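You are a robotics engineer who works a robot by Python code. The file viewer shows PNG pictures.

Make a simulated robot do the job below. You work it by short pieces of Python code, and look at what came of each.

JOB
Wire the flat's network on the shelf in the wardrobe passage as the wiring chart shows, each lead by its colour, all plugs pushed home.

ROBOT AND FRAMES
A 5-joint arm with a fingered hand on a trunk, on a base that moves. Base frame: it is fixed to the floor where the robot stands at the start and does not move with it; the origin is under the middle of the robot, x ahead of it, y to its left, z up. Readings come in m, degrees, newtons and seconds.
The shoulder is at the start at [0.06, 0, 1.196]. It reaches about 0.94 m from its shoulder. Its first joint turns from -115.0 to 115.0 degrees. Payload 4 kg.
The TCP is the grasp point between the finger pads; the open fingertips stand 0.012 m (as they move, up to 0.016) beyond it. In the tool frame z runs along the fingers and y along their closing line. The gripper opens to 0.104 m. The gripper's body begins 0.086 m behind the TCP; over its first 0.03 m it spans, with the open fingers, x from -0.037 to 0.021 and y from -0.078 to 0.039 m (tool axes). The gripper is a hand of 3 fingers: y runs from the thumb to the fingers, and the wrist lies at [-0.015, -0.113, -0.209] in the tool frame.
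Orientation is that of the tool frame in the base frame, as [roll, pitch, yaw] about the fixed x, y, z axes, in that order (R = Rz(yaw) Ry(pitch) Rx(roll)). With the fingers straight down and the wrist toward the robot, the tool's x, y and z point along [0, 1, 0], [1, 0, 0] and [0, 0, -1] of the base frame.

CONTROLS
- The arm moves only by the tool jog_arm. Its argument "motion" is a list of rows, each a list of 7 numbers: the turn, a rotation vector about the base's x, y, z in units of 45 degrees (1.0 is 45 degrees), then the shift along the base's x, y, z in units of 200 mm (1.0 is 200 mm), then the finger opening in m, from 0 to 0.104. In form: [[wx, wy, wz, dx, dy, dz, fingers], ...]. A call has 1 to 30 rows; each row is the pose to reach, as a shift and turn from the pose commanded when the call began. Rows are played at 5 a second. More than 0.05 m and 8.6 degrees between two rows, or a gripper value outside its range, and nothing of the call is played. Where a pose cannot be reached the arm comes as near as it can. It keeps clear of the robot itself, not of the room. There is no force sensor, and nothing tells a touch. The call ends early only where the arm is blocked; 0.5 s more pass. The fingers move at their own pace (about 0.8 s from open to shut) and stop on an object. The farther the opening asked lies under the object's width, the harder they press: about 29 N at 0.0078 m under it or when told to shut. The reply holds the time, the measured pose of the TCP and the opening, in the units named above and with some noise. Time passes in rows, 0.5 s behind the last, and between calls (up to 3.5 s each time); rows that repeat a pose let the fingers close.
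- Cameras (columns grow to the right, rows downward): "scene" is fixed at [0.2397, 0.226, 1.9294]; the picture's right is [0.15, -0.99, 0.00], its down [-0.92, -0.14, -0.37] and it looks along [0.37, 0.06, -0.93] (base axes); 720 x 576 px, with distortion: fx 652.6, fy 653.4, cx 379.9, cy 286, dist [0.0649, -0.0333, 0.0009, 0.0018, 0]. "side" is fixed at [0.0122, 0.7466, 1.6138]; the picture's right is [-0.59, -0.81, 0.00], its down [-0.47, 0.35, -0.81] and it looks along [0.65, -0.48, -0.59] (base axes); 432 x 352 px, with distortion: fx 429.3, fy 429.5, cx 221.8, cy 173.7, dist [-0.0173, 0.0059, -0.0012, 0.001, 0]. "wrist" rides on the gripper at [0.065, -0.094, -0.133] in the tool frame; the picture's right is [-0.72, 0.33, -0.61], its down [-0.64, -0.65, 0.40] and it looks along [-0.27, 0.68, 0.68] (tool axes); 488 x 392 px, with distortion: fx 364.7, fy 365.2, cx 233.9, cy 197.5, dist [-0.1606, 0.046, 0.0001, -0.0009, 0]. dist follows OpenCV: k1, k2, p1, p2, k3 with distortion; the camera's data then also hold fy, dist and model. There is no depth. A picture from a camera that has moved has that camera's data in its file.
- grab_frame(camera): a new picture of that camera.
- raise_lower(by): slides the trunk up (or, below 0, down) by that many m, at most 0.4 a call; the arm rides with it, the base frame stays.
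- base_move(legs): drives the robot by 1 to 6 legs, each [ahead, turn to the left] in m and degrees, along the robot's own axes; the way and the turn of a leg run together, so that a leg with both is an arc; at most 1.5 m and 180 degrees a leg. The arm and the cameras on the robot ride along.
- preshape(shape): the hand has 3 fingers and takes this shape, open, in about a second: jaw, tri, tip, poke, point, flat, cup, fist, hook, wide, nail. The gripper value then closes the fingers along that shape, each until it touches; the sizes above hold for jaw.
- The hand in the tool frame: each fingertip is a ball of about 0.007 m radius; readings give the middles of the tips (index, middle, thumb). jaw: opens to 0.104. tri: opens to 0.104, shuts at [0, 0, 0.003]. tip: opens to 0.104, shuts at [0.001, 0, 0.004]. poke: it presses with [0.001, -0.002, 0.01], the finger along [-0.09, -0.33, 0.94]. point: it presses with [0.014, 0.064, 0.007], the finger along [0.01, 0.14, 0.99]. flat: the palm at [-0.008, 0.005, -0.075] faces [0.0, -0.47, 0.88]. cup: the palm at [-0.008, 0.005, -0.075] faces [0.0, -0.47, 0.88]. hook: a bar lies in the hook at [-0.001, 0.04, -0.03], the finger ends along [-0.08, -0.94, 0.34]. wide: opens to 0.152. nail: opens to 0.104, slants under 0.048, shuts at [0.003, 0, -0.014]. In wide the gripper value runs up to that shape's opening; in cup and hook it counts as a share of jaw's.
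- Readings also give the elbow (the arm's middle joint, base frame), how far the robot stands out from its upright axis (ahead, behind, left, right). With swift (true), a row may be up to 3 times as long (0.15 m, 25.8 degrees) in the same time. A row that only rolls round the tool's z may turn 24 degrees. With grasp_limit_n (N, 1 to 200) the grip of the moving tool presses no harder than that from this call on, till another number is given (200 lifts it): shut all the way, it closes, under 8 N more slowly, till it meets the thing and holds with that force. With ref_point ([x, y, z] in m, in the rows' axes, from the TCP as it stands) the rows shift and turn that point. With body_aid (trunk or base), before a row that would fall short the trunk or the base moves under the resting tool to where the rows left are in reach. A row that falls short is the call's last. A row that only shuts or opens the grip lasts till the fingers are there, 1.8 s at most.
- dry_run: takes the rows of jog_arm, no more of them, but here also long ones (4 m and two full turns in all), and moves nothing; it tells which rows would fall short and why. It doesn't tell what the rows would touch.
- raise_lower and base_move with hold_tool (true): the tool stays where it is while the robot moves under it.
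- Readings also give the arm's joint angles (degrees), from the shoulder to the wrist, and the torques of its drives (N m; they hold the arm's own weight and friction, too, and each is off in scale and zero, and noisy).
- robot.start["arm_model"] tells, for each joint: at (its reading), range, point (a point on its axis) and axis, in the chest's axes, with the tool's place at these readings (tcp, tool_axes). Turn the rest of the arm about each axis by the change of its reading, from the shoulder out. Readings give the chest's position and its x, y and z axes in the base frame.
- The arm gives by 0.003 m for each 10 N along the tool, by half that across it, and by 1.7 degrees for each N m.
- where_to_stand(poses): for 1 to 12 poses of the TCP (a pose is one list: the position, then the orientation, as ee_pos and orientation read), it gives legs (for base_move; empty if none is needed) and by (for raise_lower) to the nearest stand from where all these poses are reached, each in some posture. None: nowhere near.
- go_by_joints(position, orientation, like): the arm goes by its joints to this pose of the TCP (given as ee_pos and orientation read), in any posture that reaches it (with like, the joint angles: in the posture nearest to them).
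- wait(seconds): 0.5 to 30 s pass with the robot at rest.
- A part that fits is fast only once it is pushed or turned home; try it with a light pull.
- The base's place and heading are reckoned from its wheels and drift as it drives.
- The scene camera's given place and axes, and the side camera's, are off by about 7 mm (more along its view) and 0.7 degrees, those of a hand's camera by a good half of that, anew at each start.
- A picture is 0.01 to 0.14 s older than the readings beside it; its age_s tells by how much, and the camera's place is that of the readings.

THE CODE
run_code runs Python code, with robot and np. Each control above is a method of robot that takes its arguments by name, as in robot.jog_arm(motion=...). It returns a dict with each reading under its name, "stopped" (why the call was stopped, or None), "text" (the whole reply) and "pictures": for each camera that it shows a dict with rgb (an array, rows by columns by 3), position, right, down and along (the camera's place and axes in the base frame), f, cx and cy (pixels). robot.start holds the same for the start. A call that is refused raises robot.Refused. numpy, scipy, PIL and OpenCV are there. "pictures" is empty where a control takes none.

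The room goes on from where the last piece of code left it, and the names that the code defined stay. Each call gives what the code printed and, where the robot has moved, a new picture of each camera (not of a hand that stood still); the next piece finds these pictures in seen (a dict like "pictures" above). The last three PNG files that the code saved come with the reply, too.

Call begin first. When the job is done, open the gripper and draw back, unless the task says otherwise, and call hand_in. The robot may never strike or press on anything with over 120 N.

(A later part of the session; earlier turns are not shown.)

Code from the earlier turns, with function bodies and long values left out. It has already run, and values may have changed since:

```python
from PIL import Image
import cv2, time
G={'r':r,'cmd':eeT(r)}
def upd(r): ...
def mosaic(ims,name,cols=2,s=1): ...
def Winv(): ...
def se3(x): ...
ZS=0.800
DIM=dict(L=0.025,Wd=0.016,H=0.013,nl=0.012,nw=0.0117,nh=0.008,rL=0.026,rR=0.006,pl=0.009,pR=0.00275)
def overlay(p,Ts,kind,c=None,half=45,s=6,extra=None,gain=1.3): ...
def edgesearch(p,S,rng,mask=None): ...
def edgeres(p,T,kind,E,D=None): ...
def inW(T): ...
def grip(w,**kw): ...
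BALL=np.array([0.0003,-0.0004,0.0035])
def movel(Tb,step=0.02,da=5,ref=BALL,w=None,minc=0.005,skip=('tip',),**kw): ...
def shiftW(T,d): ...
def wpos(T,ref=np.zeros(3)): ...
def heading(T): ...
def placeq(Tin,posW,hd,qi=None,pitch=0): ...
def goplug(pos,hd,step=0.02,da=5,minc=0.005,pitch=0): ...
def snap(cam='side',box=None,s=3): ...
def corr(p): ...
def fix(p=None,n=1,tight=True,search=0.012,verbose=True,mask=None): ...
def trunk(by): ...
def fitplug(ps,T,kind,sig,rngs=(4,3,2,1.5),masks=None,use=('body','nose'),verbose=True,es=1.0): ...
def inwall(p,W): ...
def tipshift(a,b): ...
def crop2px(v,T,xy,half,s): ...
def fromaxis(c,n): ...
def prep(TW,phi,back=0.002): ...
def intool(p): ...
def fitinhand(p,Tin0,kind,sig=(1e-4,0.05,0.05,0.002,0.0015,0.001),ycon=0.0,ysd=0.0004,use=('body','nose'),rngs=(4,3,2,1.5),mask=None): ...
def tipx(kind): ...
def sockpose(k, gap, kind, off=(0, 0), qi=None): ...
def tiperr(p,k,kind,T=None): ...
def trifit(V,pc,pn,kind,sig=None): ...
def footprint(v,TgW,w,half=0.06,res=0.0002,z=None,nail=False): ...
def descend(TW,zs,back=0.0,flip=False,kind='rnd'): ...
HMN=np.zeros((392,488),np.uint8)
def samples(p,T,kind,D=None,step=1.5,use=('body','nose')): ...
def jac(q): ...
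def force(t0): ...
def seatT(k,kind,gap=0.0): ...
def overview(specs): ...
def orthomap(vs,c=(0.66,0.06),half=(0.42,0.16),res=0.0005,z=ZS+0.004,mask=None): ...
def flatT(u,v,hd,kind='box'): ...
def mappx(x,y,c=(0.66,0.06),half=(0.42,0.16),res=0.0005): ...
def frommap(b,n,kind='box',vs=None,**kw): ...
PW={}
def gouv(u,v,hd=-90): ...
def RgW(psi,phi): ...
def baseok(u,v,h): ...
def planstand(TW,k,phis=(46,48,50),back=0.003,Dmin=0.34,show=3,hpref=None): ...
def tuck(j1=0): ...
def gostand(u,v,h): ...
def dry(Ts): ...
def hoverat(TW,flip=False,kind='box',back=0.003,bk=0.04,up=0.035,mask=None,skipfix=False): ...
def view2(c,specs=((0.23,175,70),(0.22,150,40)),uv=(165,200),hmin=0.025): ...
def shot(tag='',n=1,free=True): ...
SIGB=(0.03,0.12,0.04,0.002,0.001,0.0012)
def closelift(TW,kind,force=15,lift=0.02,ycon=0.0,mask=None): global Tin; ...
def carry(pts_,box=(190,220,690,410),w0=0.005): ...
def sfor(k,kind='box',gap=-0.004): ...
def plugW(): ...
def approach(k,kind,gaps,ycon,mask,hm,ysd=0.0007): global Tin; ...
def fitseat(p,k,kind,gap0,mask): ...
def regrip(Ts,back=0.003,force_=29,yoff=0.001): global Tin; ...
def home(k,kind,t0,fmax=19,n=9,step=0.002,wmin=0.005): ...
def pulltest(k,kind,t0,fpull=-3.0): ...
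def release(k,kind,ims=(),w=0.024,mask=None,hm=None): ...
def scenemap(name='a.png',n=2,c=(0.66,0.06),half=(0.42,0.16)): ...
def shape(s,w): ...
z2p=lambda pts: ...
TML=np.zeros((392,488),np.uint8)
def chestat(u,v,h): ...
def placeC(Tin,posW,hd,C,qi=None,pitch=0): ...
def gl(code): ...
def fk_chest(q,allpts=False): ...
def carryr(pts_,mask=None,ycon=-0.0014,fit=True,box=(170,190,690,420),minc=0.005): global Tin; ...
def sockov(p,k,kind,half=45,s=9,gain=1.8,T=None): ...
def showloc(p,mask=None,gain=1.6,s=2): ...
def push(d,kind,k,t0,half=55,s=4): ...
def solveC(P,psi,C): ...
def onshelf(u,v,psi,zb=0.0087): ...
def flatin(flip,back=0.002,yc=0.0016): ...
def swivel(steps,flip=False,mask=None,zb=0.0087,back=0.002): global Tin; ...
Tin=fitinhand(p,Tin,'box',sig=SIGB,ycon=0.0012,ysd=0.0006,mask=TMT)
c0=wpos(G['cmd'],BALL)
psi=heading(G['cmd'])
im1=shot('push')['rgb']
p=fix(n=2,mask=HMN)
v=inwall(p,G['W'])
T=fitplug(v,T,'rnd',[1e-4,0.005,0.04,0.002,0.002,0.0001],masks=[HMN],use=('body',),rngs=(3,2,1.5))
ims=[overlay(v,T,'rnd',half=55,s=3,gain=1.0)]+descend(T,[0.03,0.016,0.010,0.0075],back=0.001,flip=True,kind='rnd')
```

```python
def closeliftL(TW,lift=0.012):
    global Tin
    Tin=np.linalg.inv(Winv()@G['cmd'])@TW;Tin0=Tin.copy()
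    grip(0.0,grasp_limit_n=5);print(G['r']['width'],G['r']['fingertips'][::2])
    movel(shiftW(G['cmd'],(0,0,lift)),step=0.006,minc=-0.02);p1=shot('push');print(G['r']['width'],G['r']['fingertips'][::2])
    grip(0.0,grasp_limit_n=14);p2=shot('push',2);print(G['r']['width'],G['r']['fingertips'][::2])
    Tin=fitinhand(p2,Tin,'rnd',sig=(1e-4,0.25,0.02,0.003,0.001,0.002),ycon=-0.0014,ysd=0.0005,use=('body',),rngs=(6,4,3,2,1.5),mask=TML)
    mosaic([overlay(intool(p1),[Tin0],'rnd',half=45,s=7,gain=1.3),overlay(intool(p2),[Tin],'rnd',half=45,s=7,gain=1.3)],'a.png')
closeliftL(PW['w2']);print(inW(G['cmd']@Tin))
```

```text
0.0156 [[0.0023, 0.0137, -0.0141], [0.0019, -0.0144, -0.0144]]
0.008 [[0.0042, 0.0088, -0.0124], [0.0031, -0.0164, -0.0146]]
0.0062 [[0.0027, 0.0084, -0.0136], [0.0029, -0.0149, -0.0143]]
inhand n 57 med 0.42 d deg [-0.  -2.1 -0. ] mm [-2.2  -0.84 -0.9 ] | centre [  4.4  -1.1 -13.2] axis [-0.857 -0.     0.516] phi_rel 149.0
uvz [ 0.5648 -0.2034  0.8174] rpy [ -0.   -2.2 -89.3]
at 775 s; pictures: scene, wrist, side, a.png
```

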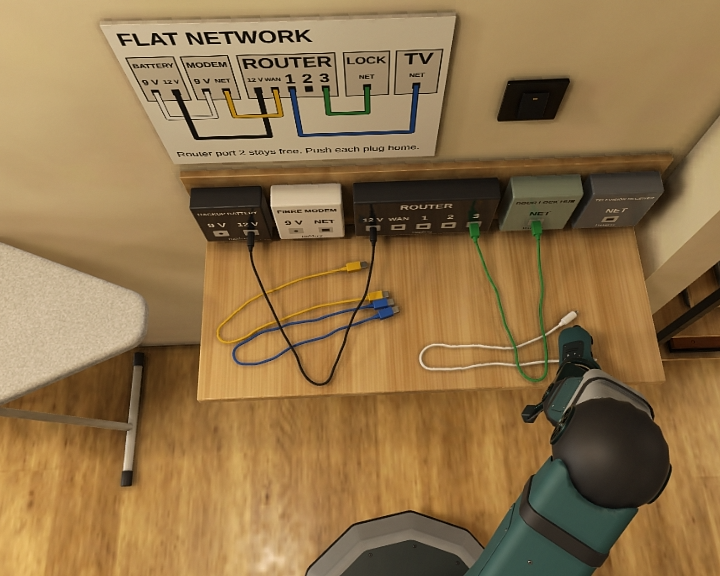

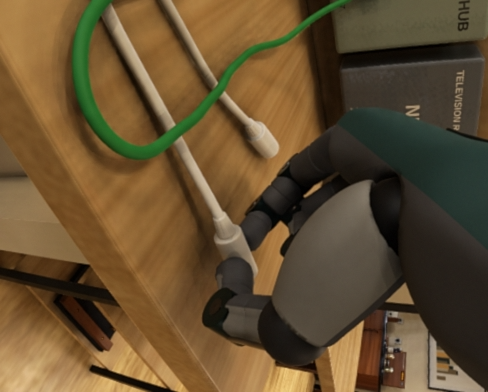

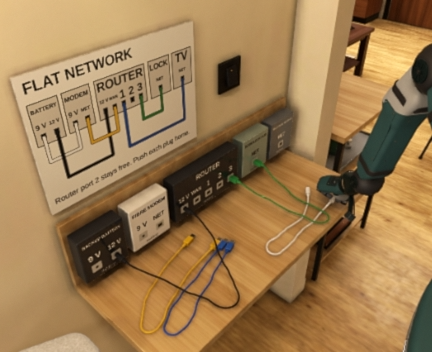

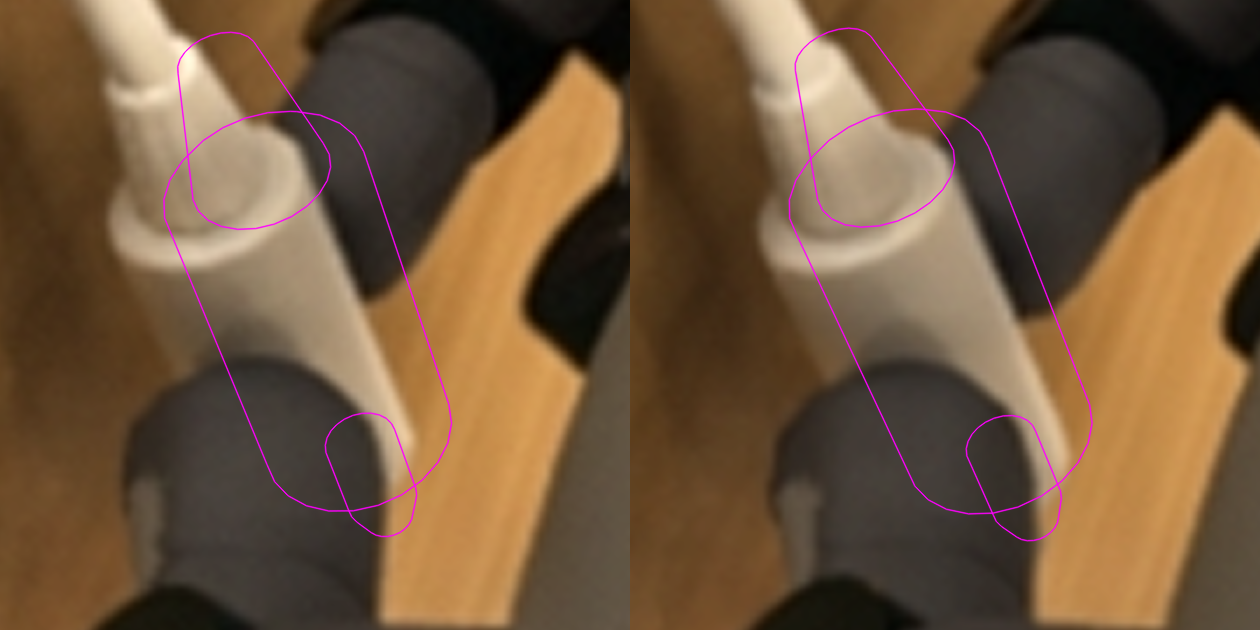

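```python
import io,contextlib
def escore(p,T,kind,mask,use=('body',)):
    v=intool(p);E=edgesearch(v,samples(v,T,kind,use=use,step=1.0),1.0,mask);r_=edgeres(v,T,kind,E);return sum(e[2]*np.exp(-0.5*(x/max(e[2],1e-3)/0.5)**2) for e,x in zip(E,r_))
def fitms(p,Tin,kind,mask,ycon=None,ysd=0.0005,use=('body',),sig=None,span=1.0):
    if ycon is None:
        f=G['r']['fingertips'];ycon=(f[0][1]+f[2][1])/2+(-0.0003 if kind=='rnd' else 0.0008)
    out=[]
    for dy in(-0.12*span,0,0.12*span):
        for dz in(-0.002*span,0,0.002*span):
            with contextlib.redirect_stdout(io.StringIO()):
                T=fitinhand(p,Tin@se3(np.array([0,dy,0,0,0,dz])),kind,sig=sig or((1e-4,0.25,0.02,0.003,0.002,0.002) if kind=='rnd' else SIGB),ycon=ycon,ysd=ysd,use=use,rngs=(4,3,2,1.5),mask=mask)
            out.append((escore(p,T,kind,mask,use),T))
    out.sort(key=lambda o:-o[0]);T=out[0][1]
    print('ycon %.4f'%ycon,'scores',[round(o[0]) for o in out],'centre',(T[:3,3]*1e3).round(1),'axis',T[:3,0].round(3),'phi_rel %.1f'%np.degrees(np.arctan2(T[2,0],T[0,0])));return T
p=shot('push',2)
Tin=fitms(p,Tin,'rnd',TML)
Image.fromarray(overlay(intool(p),[Tin],'rnd',half=45,s=8,gain=1.3)).save('a.png');print(inW(G['cmd']@Tin),G['r']['fingertips'])
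```

```text
ycon -0.0036 scores [72, 72, 72, 72, 57, 37, 18, 16, 14] centre [  4.8  -3.1 -11.7] axis [-0.864 -0.014  0.503] phi_rel 149.8
uvz [ 0.5628 -0.2038  0.8159] rpy [ -0.   -3.  -90.1] [[0.0027, 0.0084, -0.0136], [-0.0087, -0.0028, -0.0576], [0.0029, -0.0149, -0.0143]]
at 776 s; pictures: scene, wrist, side, a.png
```

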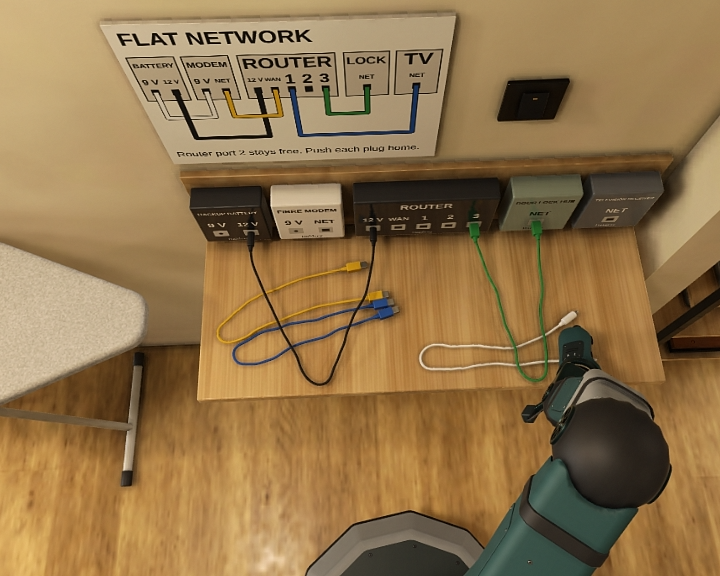

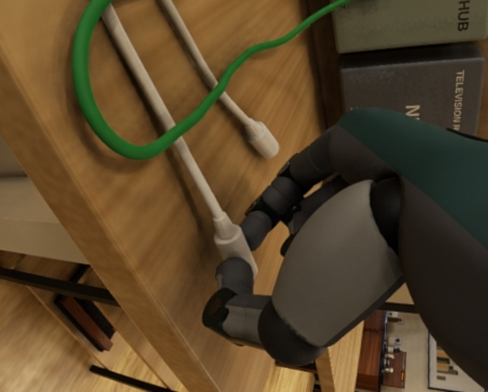

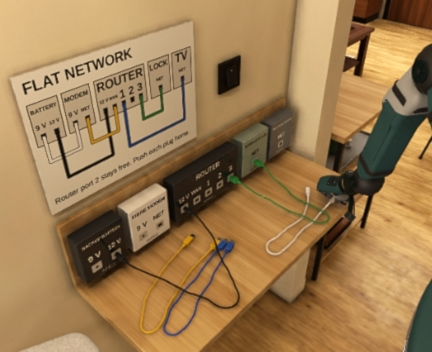

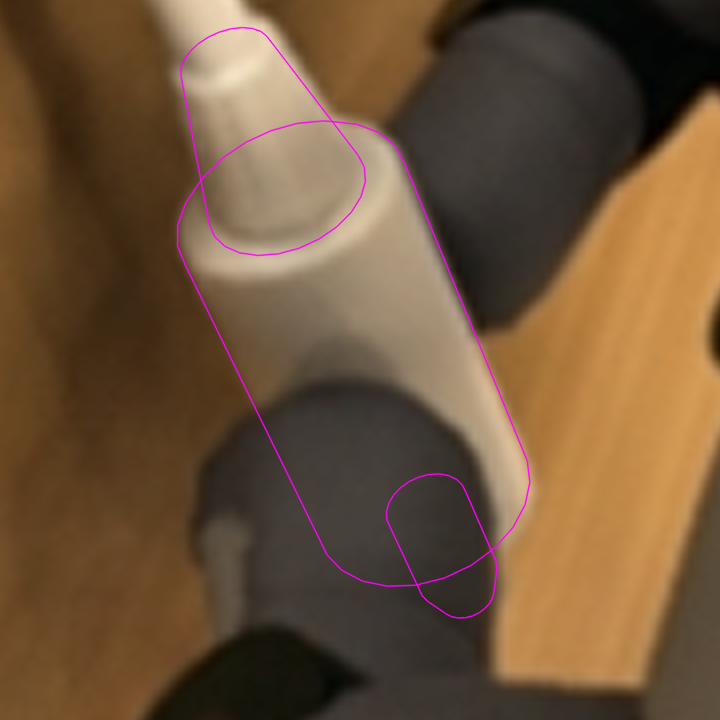

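```python
movel(shiftW(G['cmd'],(0,0,-0.0095)),step=0.005,minc=-0.02);grip(0.023);movel(shiftW(G['cmd'],(0,0,0.012)),step=0.006,minc=-0.02)
p=shot('push',2);v=inwall(corr(p),G['W'])
T=fitplug(v,flatT(0.563,-0.204,-90,'rnd')@se3(np.array([0,0,0,0,0,-0.0003])),'rnd',[1e-4,0.005,0.06,0.003,0.003,0.0001],masks=[cv2.dilate(TML,np.ones((15,15)))],use=('body',),rngs=(8,6,4,3,2,1.5));print(inW(G['W']@T))
Image.fromarray(overlay(v,T,'rnd',half=55,s=6,gain=1.2)).save('b.png')
```

```text
fit n 50 med px 0.07 d deg [ 0.   0.  -2.1] mm [ 0.43  0.97 -0.  ]
uvz [ 0.564  -0.2044  0.8063] rpy [ -0.    0.  -92.1]
at 779 s; pictures: scene, wrist, side, b.png
```

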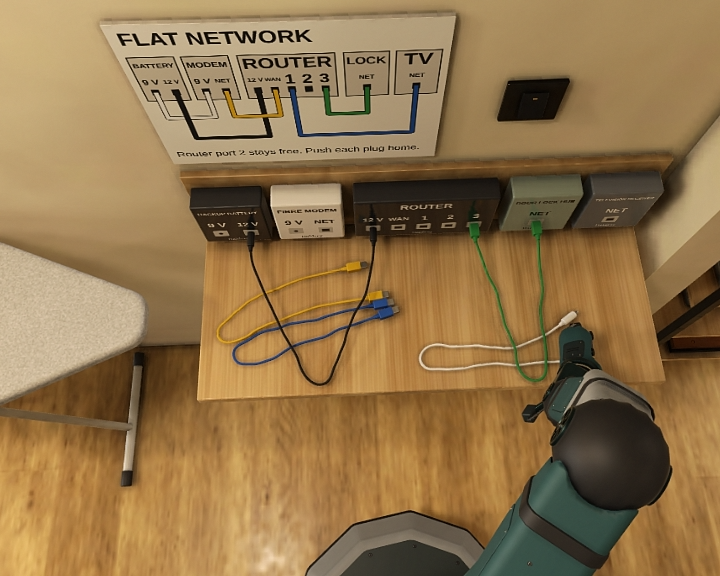

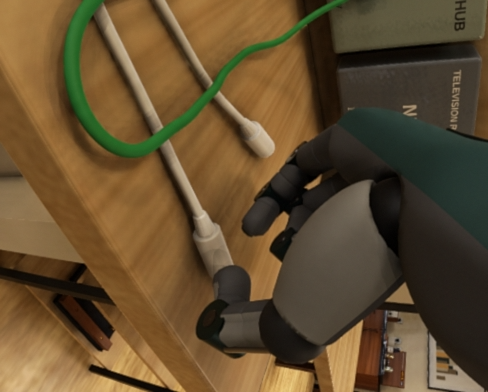

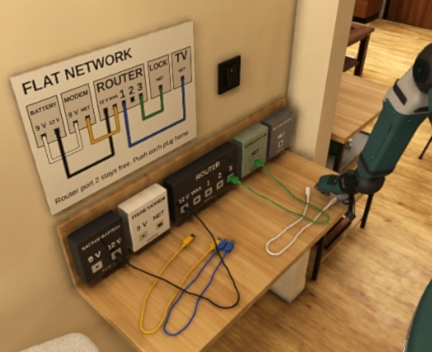

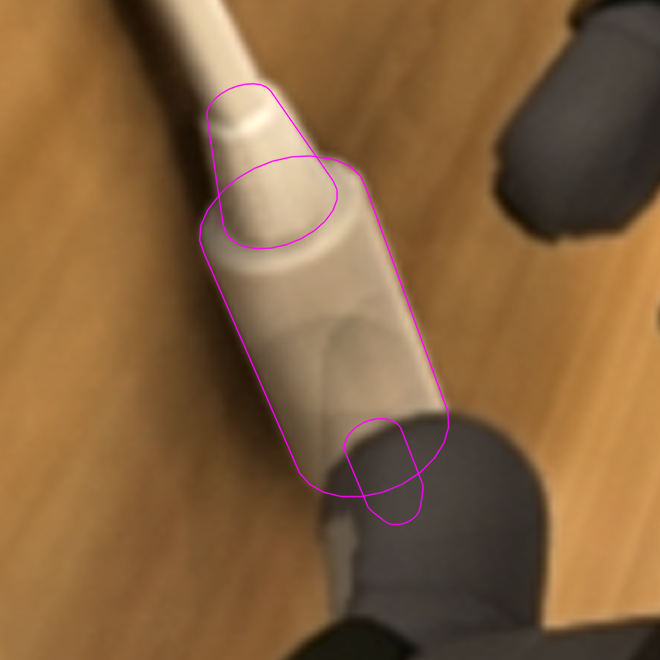

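```python
PW['w2']=T
def closeliftL(TW,lift=0.012):
    global Tin
    Tin=np.linalg.inv(Winv()@G['cmd'])@TW;Tin0=Tin.copy()
    grip(0.0,grasp_limit_n=5);print(G['r']['width'],G['r']['fingertips'][::2])
    for i in range(3):
        w_=G['r']['width'];upd(robot.wait(seconds=0.6));print(G['r']['width'],G['r']['fingertips'][::2])
        if G['r']['width']<0.0105:break
    p0=shot('push')
    movel(shiftW(G['cmd'],(0,0,lift)),step=0.004,minc=-0.02);p1=shot('push');print(G['r']['width'],G['r']['fingertips'][::2])
    grip(0.0,grasp_limit_n=14);p2=shot('push',2);print(G['r']['width'],G['r']['fingertips'][::2])
    Tin=fitms(p2,Tin@se3(np.array([0,0,0,0,0,-0.002])),'rnd',TML)
    n=np.cross(Tin[:3,0],[0,1,0]);n*=np.sign(n[2]);d=Tin[:3,3]-np.array([0.0028,0,-0.0141]);print('distal mm %.1f  axial %.1f'%(d@n*1e3,d@Tin[:3,0]*1e3))
    mosaic([overlay(intool(p_),[Tin],'rnd',half=45,s=6,gain=1.3) for p_ in(p0,p1,p2)],'a.png',3)
ims=descend(T,[0.011,0.0063],back=0.004,flip=True,kind='rnd')
closeliftL(PW['w2']);print(inW(G['cmd']@Tin))
```

```text
0.011 [ 0.5637 -0.2005  0.8106] [-0.49, -17.15, 0.22, -3.86, 0.05, -0.65, 0.04] [[0.0023, 0.0188, -0.0144], [0.003, -0.0192, -0.0155]]
localize: too few 0 0
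0.0063 None [-1.21, -14.07, 0.3, -2.35, 0.01, -0.03, 0.09] [[0.0023, 0.0188, -0.0144], [0.0025, -0.0194, -0.0144]]
0.0159 [[0.003, 0.0135, -0.0143], [0.002, -0.0151, -0.0154]]
0.0101 [[0.0037, 0.0074, -0.0142], [0.003, -0.0189, -0.0149]]
0.0084 [[0.0043, 0.0068, -0.0126], [0.0024, -0.0164, -0.015]]
0.0051 [[0.0028, 0.008, -0.013], [0.0027, -0.0143, -0.0133]]
ycon -0.0034 scores [68, 68, 67, 61, 37, 33, 18, 17, 15] centre [-0.6 -3.5 -9. ] axis [-0.9   -0.021  0.436] phi_rel 154.1
distal mm 3.1  axial 5.3
uvz [ 0.5607 -0.2053  0.8151] rpy [  0.1  -3.6 -93.3]
at 786 s; pictures: scene, wrist, side, a.png
```

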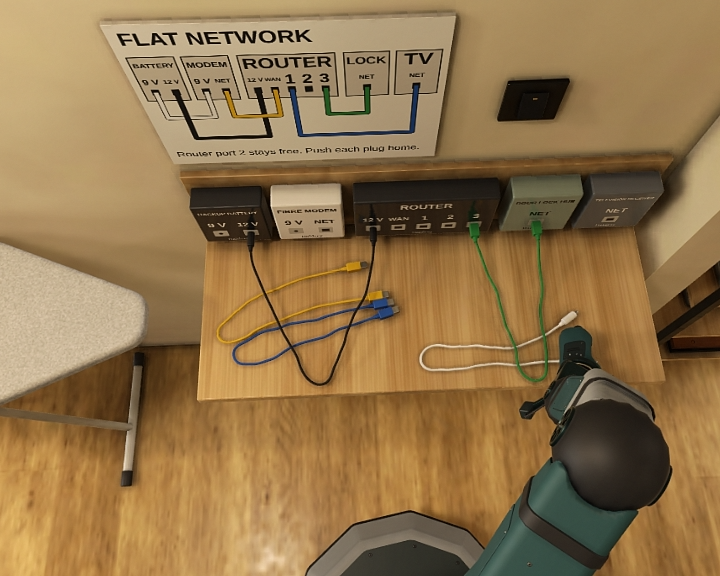

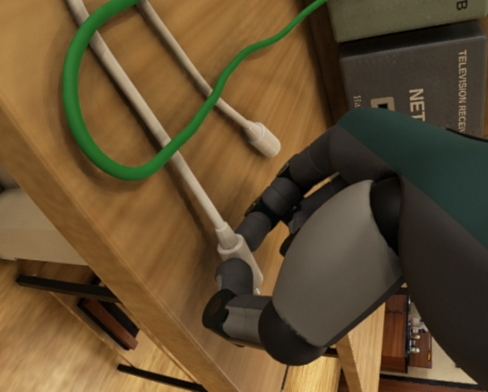

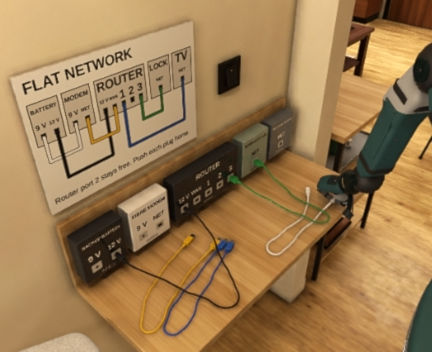

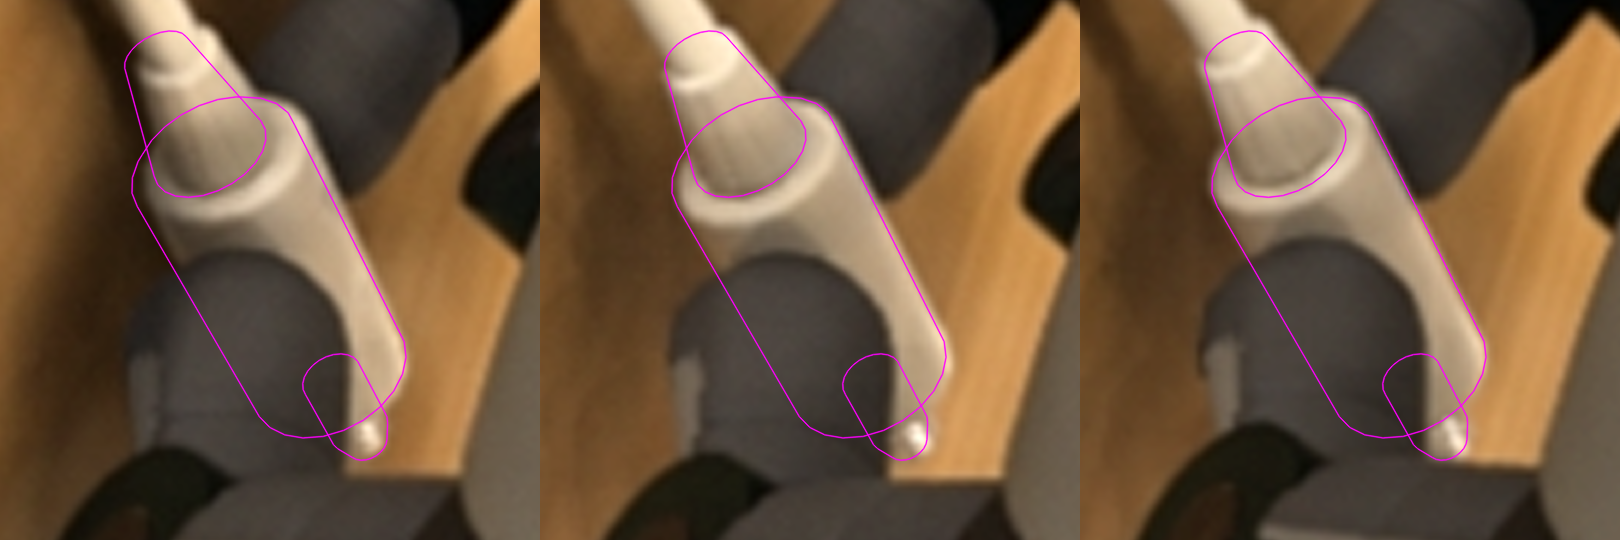

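```python
def carryr(pts_,mask=None,fit=True,box=(170,190,690,420),minc=0.005,gain=1.3,wmin=0.003):
    global Tin
    ims=[];ov=[]
    for pos,hd in pts_:
        goplug(pos,hd,step=0.012,da=4,minc=minc);ims.append(snap('scene',box=box,s=1.8));print('w',G['r']['width'])
        if G['r']['width']<wmin:print('LOST');break
        if fit:
            p=shot('push');Tin=fitms(p,Tin,'rnd',TML if mask is None else mask,span=0.7);n=np.cross(Tin[:3,0],[0,1,0]);n*=np.sign(n[2]);d=Tin[:3,3]-np.array([0.0028,0,-0.0141]);print('   distal mm %.1f  axial %.1f'%(d@n*1e3,d@Tin[:3,0]*1e3))
            ov.append(overlay(intool(p),[Tin],'rnd',half=45,s=4,gain=gain))
    mosaic(ims,'a.png',2)
    if ov:mosaic(ov,'b.png',4)
carryr([((0.55,-0.205,0.835),-93),((0.51,-0.195,0.85),-98),((0.47,-0.17,0.87),-100)],minc=0.0)
```

```text
plug at uvz [ 0.55  -0.205  0.835] rpy [ -6.7  -0.  -93. ] (0.0158, 'tip-shelf')
w 0.0051
ycon -0.0034 scores [70, 70, 70, 70, 70, 70, 70, 70, 70] centre [-0.4 -3.8 -9.4] axis [-0.919 -0.038  0.393] phi_rel 156.9
   distal mm 3.1  axial 5.0
plug at uvz [ 0.51  -0.195  0.85 ] rpy [ -7.8  -0.  -98. ] (0.03, 'tip-shelf')
w 0.0051
ycon -0.0038 scores [74, 74, 74, 74, 73, 73, 73, 73, 73] centre [-0.1 -3.5 -9.6] axis [-0.933 -0.024  0.36 ] phi_rel 158.9
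   distal mm 3.2  axial 4.5
plug at uvz [ 0.47 -0.17  0.87] rpy [  -8.   -0. -100.] (0.0637, 'tip-shelf')
w 0.0062
ycon -0.0040 scores [81, 81, 81, 81, 81, 80, 80, 80, 80] centre [ 0.  -3.7 -9.8] axis [-0.931 -0.015  0.364] phi_rel 158.7
   distal mm 3.0  axial 4.2
at 791 s; pictures: scene, wrist, side, a.png, b.png
```

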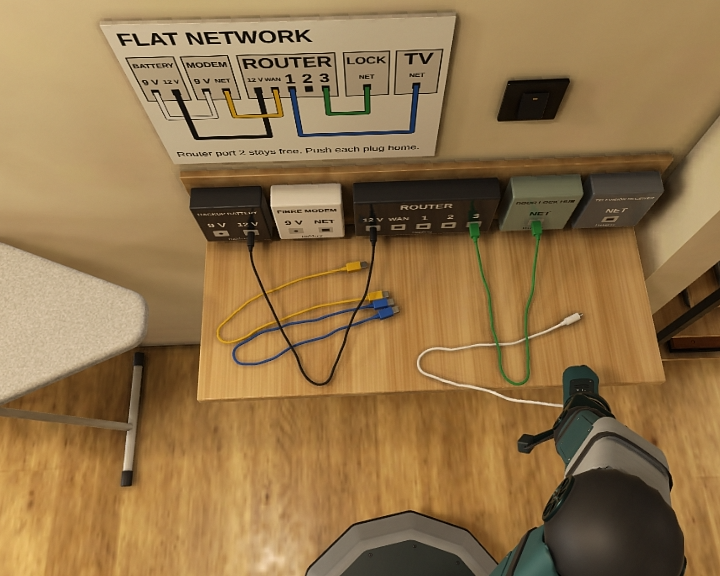

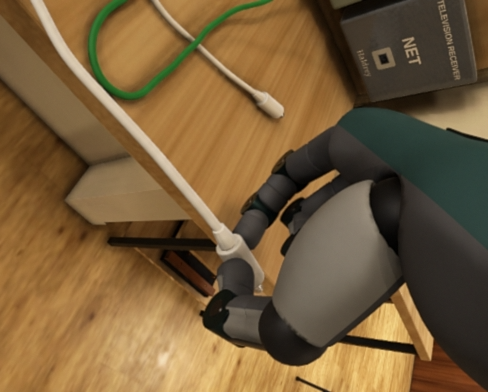

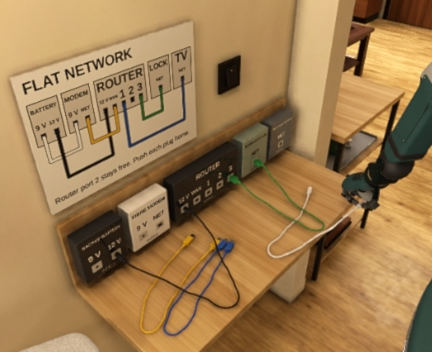

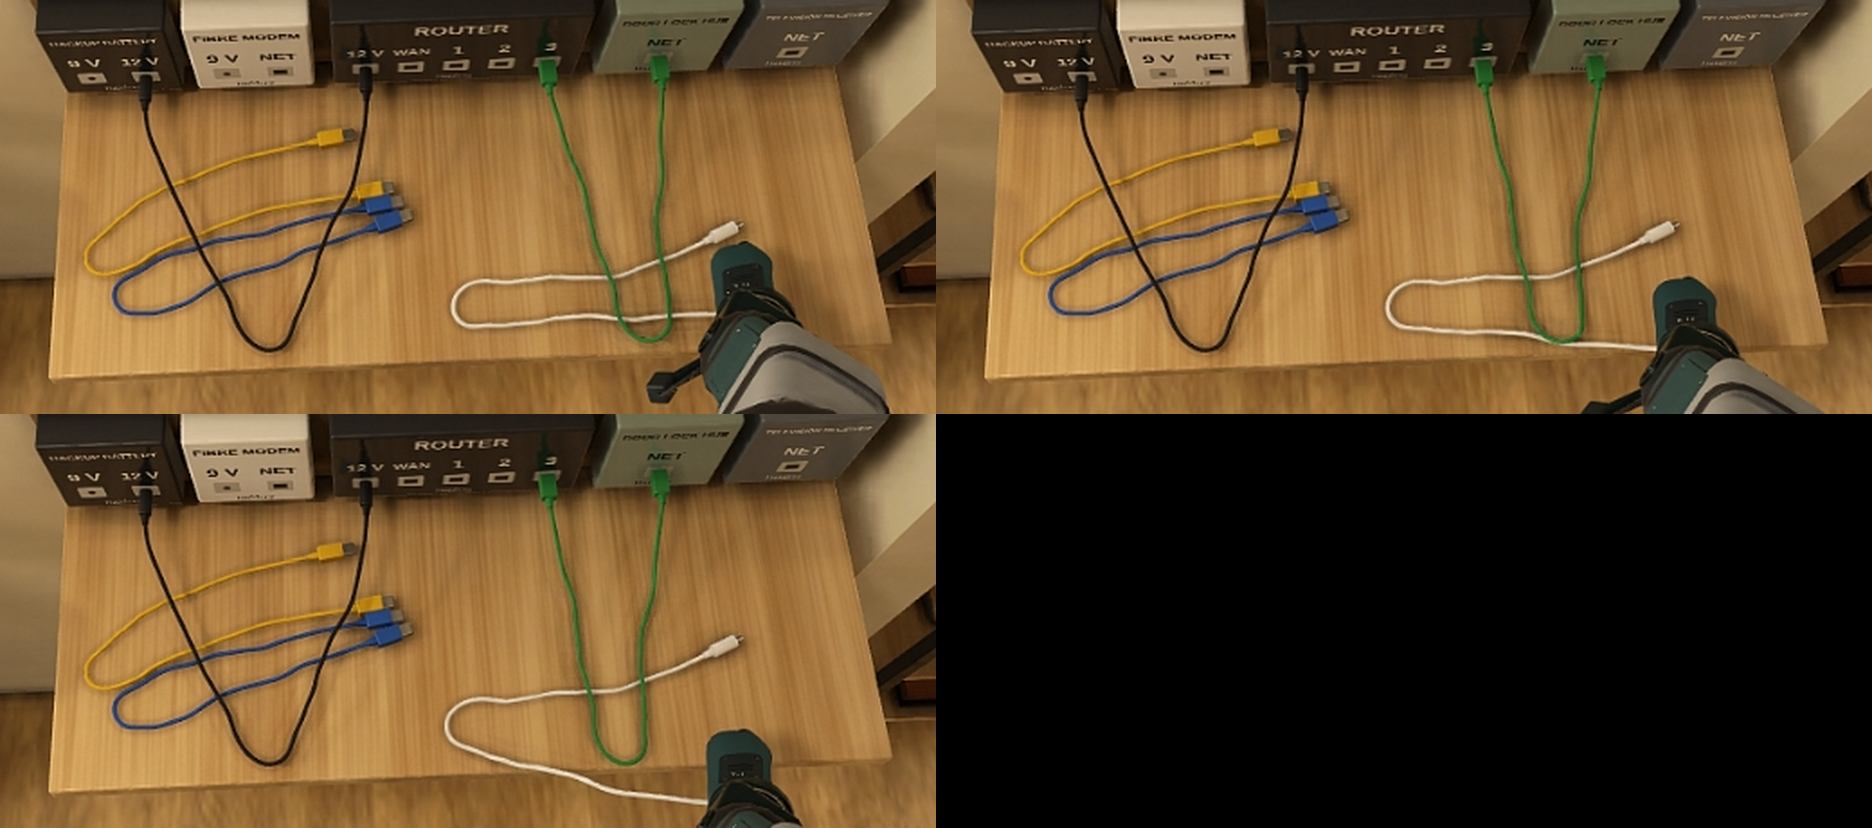

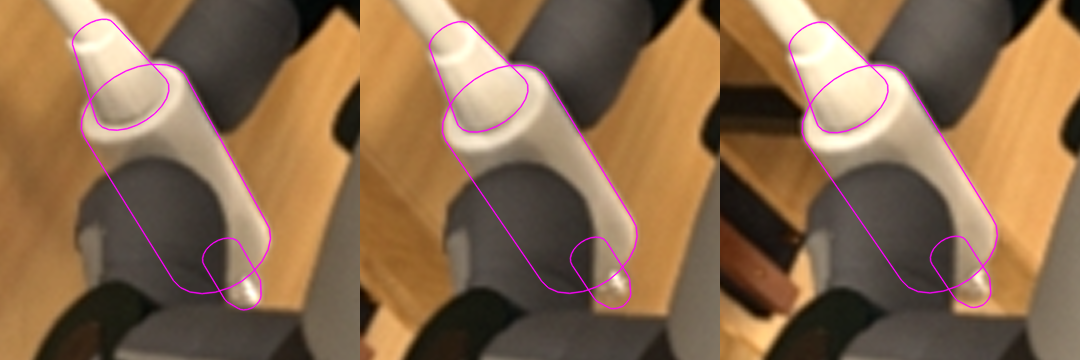

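```python
def nomin(phi_rel):
    T=Tin.copy();a=np.radians(phi_rel);x=np.array([np.cos(a),0,np.sin(a)]);y=np.array([0,1.,0]);T[:3,:3]=np.array([x,y,np.cross(x,y)]).T;return T
def carryn(pts_,phi_rel=145,mask=None,box=(170,190,690,420),minc=0.005,gain=1.3,wmin=0.003):
    global Tin
    ims=[];ov=[]
    for pos,hd in pts_:
        q,T,e=placeq(nomin(phi_rel),pos,hd);assert e<2e-3,(q,e);movel(T,step=0.012,da=4,minc=minc)
        ims.append(snap('scene',box=box,s=1.8));print('w',G['r']['width'],inW(G['cmd']@Tin))
        if G['r']['width']<wmin:print('LOST');break
        p=shot('push');Tin=fitms(p,Tin,'rnd',TML if mask is None else mask,span=0.7);n=np.cross(Tin[:3,0],[0,1,0]);n*=np.sign(n[2]);d=Tin[:3,3]-np.array([0.0028,0,-0.0141]);print('   distal mm %.1f  axial %.1f'%(d@n*1e3,d@Tin[:3,0]*1e3))
        ov.append(overlay(intool(p),[Tin],'rnd',half=45,s=4,gain=gain))
    mosaic(ims,'a.png',2)
    if ov:mosaic(ov,'b.png',4)
carryn([((0.49,-0.14,0.93),-98),((0.55,-0.10,0.96),-90)],140)
grip(0.0,grasp_limit_n=22);p=shot('push');Tin=fitms(p,Tin,'rnd',TML,span=0.7);print(G['r']['width'],G['r']['fingertips'])
Image.fromarray(overlay(intool(p),[Tin],'rnd',half=45,s=6,gain=1.3)).save('c.png')
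```

```text
Traceback (most recent call last):
  File "code141", line 15, in <module>
    carryn([((0.49,-0.14,0.93),-98),((0.55,-0.10,0.96),-90)],140)
    ~~~~~~^^^^^^^^^^^^^^^^^^^^^^^^^^^^^^^^^^^^^^^^^^^^^^^^^^^^^^^
  File "code141", line 8, in carryn
    q,T,e=placeq(nomin(phi_rel),pos,hd);assert e<2e-3,(q,e);movel(T,step=0.012,da=4,minc=minc)
                                               ^^^^^^
AssertionError: (array([ 44.3361,  20.1285,   0.    , 143.    ,   0.    , -35.7574, -42.6949]), np.float64(0.18726157229701518))
at 791 s; pictures: none, as the robot has not moved
```

```python
carryn([((0.49,-0.14,0.93),-80),((0.55,-0.10,0.96),-70)],142)
grip(0.0,grasp_limit_n=22);p=shot('push');Tin=fitms(p,Tin,'rnd',TML,span=0.7);print(G['r']['width'],G['r']['fingertips'])
Image.fromarray(overlay(intool(p),[Tin],'rnd',half=45,s=6,gain=1.3)).save('c.png')
```

```text
w 0.0062 uvz [ 0.49 -0.14  0.93] rpy [ -6.1 -16.7 -79.1]
ycon -0.0040 scores [68, 67, 67, 67, 67, 67, 67, 66, 66] centre [-0.1 -3.7 -9.8] axis [-0.935 -0.012  0.356] phi_rel 159.2
   distal mm 3.0  axial 4.3
w 0.0052 uvz [ 0.55 -0.1   0.96] rpy [ -8.9 -17.1 -68. ]
ycon -0.0032 scores [66, 66, 66, 66, 66, 65, 65, 65, 65] centre [-1.5 -3.4 -8.3] axis [-0.928 -0.023  0.372] phi_rel 158.2
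   distal mm 3.8  axial 6.2
ycon -0.0043 scores [72, 72, 72, 72, 72, 72, 72, 52, 51] centre [ 0.2 -4.2 -9.9] axis [-0.95  -0.033  0.312] phi_rel 161.8
0.0047 [[0.0053, 0.0072, -0.0133], [-0.0078, -0.0018, -0.0588], [0.0033, -0.0153, -0.0145]]
at 797 s; pictures: scene, wrist, side, a.png, b.png, c.png
```

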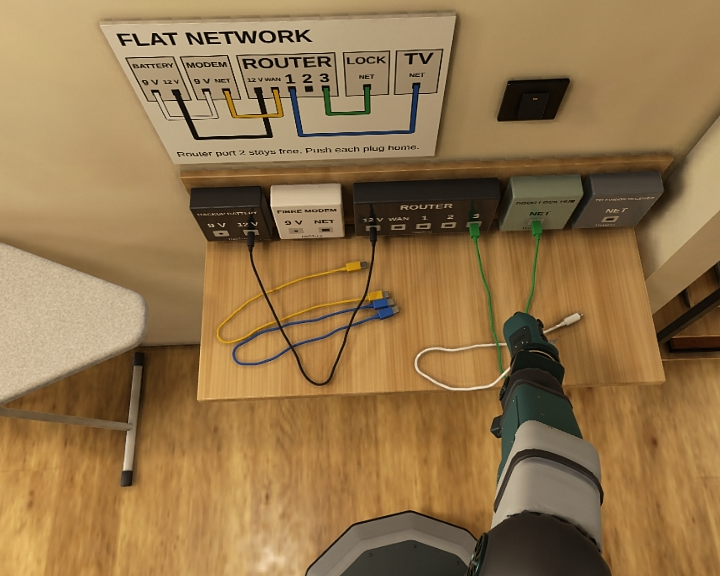

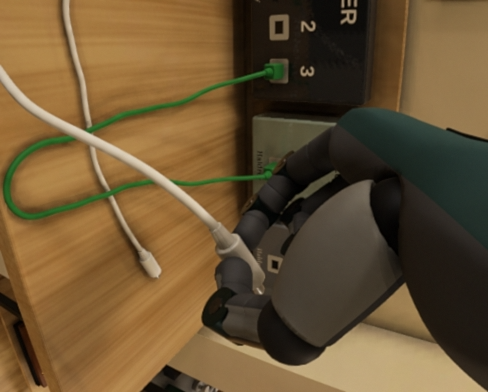

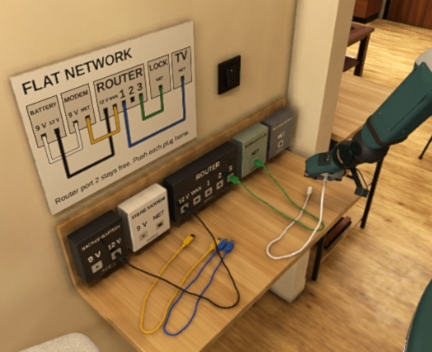

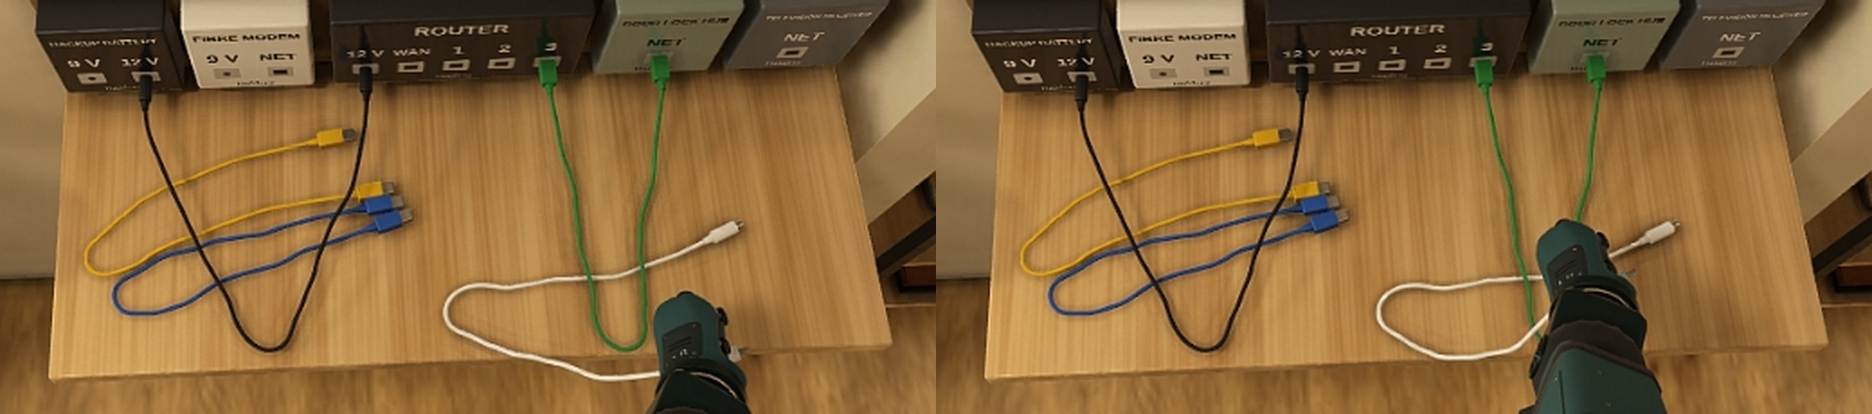

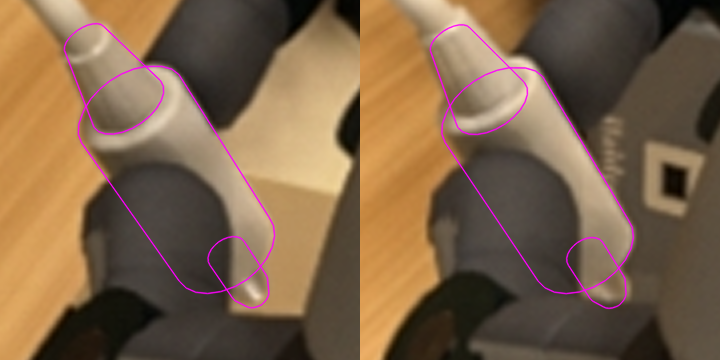

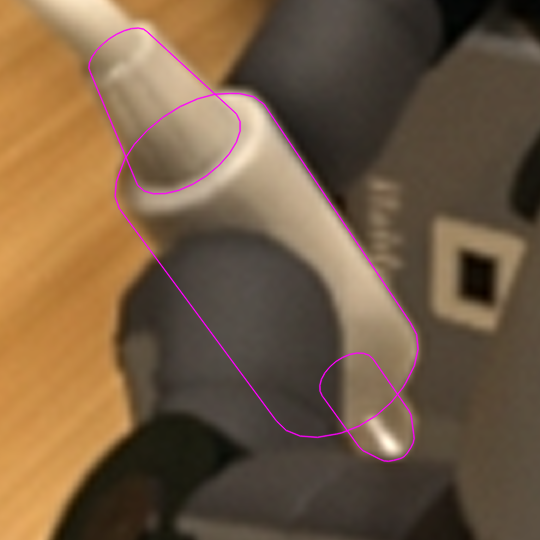

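```python
grip(0.0,grasp_limit_n=14)
ims=[]
for (u,v,hd,zb) in[(0.62,-0.05,-65,0.15),(0.69,-0.015,-55,0.11),(0.72,-0.005,-52,0.06),(0.72,-0.005,-52,0.025)]:
    T,phi=onshelf(u,v,hd+180,zb);movel(T,step=0.012,da=4,minc=0.0);print(round(phi,1),G['r']['width']);ims.append(snap('scene',box=(170,190,690,420),s=1.8))
mosaic(ims,'a.png',2)
```

```text
-43.0 0.0059
-52.4 0.0059
-56.3 0.0059
-56.3 0.0059
at 805 s; pictures: scene, wrist, side, a.png
```

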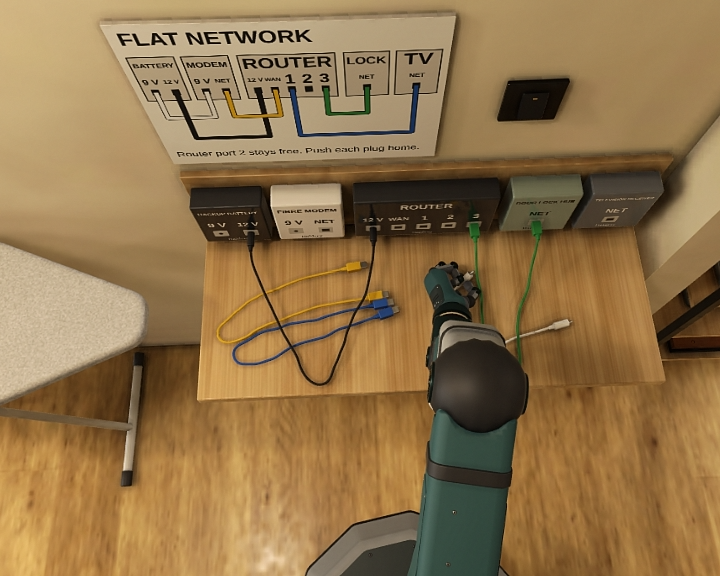

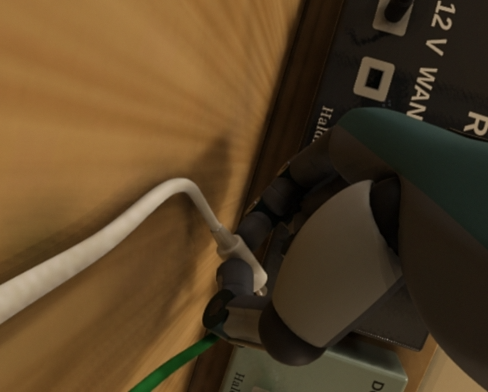

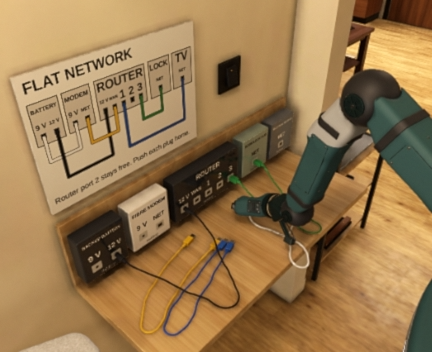

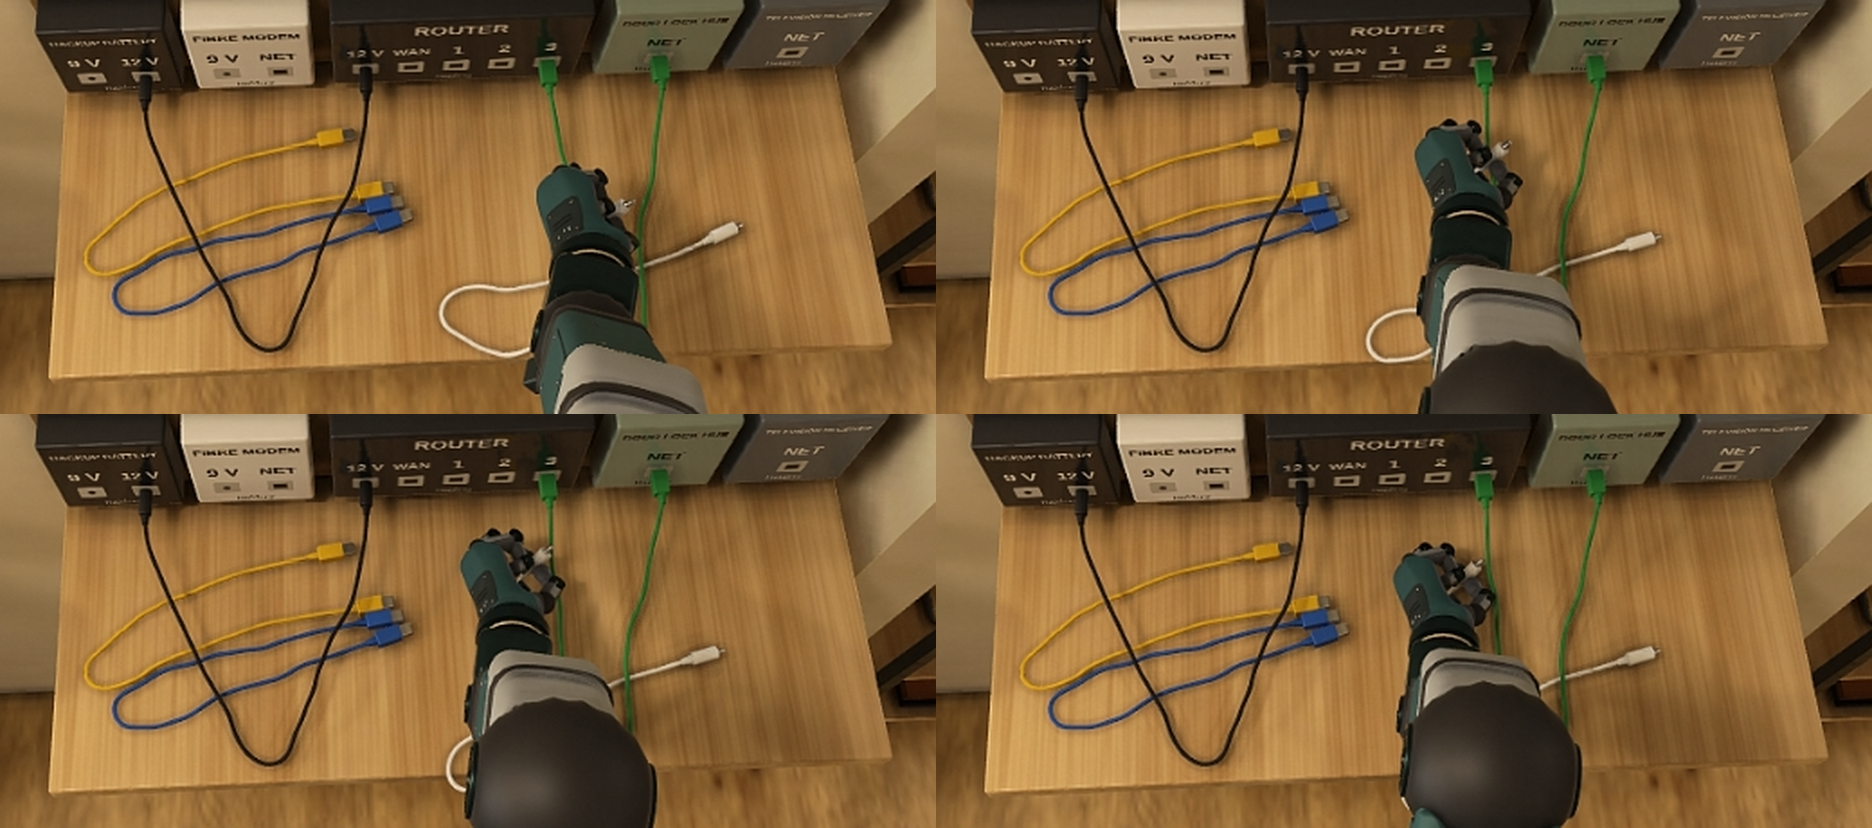

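```python
ims=[]
for (u,v,hd,zb) in[(0.69,0.02,-52,0.12),(0.64,0.09,-48,0.19),(0.61,0.16,-40,0.2)]:
    T,phi=onshelf(u,v,hd+180,zb);movel(T,step=0.012,da=4,minc=0.0);print(round(phi,1),G['r']['width']);ims.append(snap('scene',box=(170,190,690,420),s=1.8))
ims.append(snap('side',box=(120,150,380,330),s=2.3))
mosaic(ims,'a.png',2)
```

```text
-51.4 0.0059
-45.3 0.006
-45.0 0.006
at 811 s; pictures: scene, wrist, side, a.png
```

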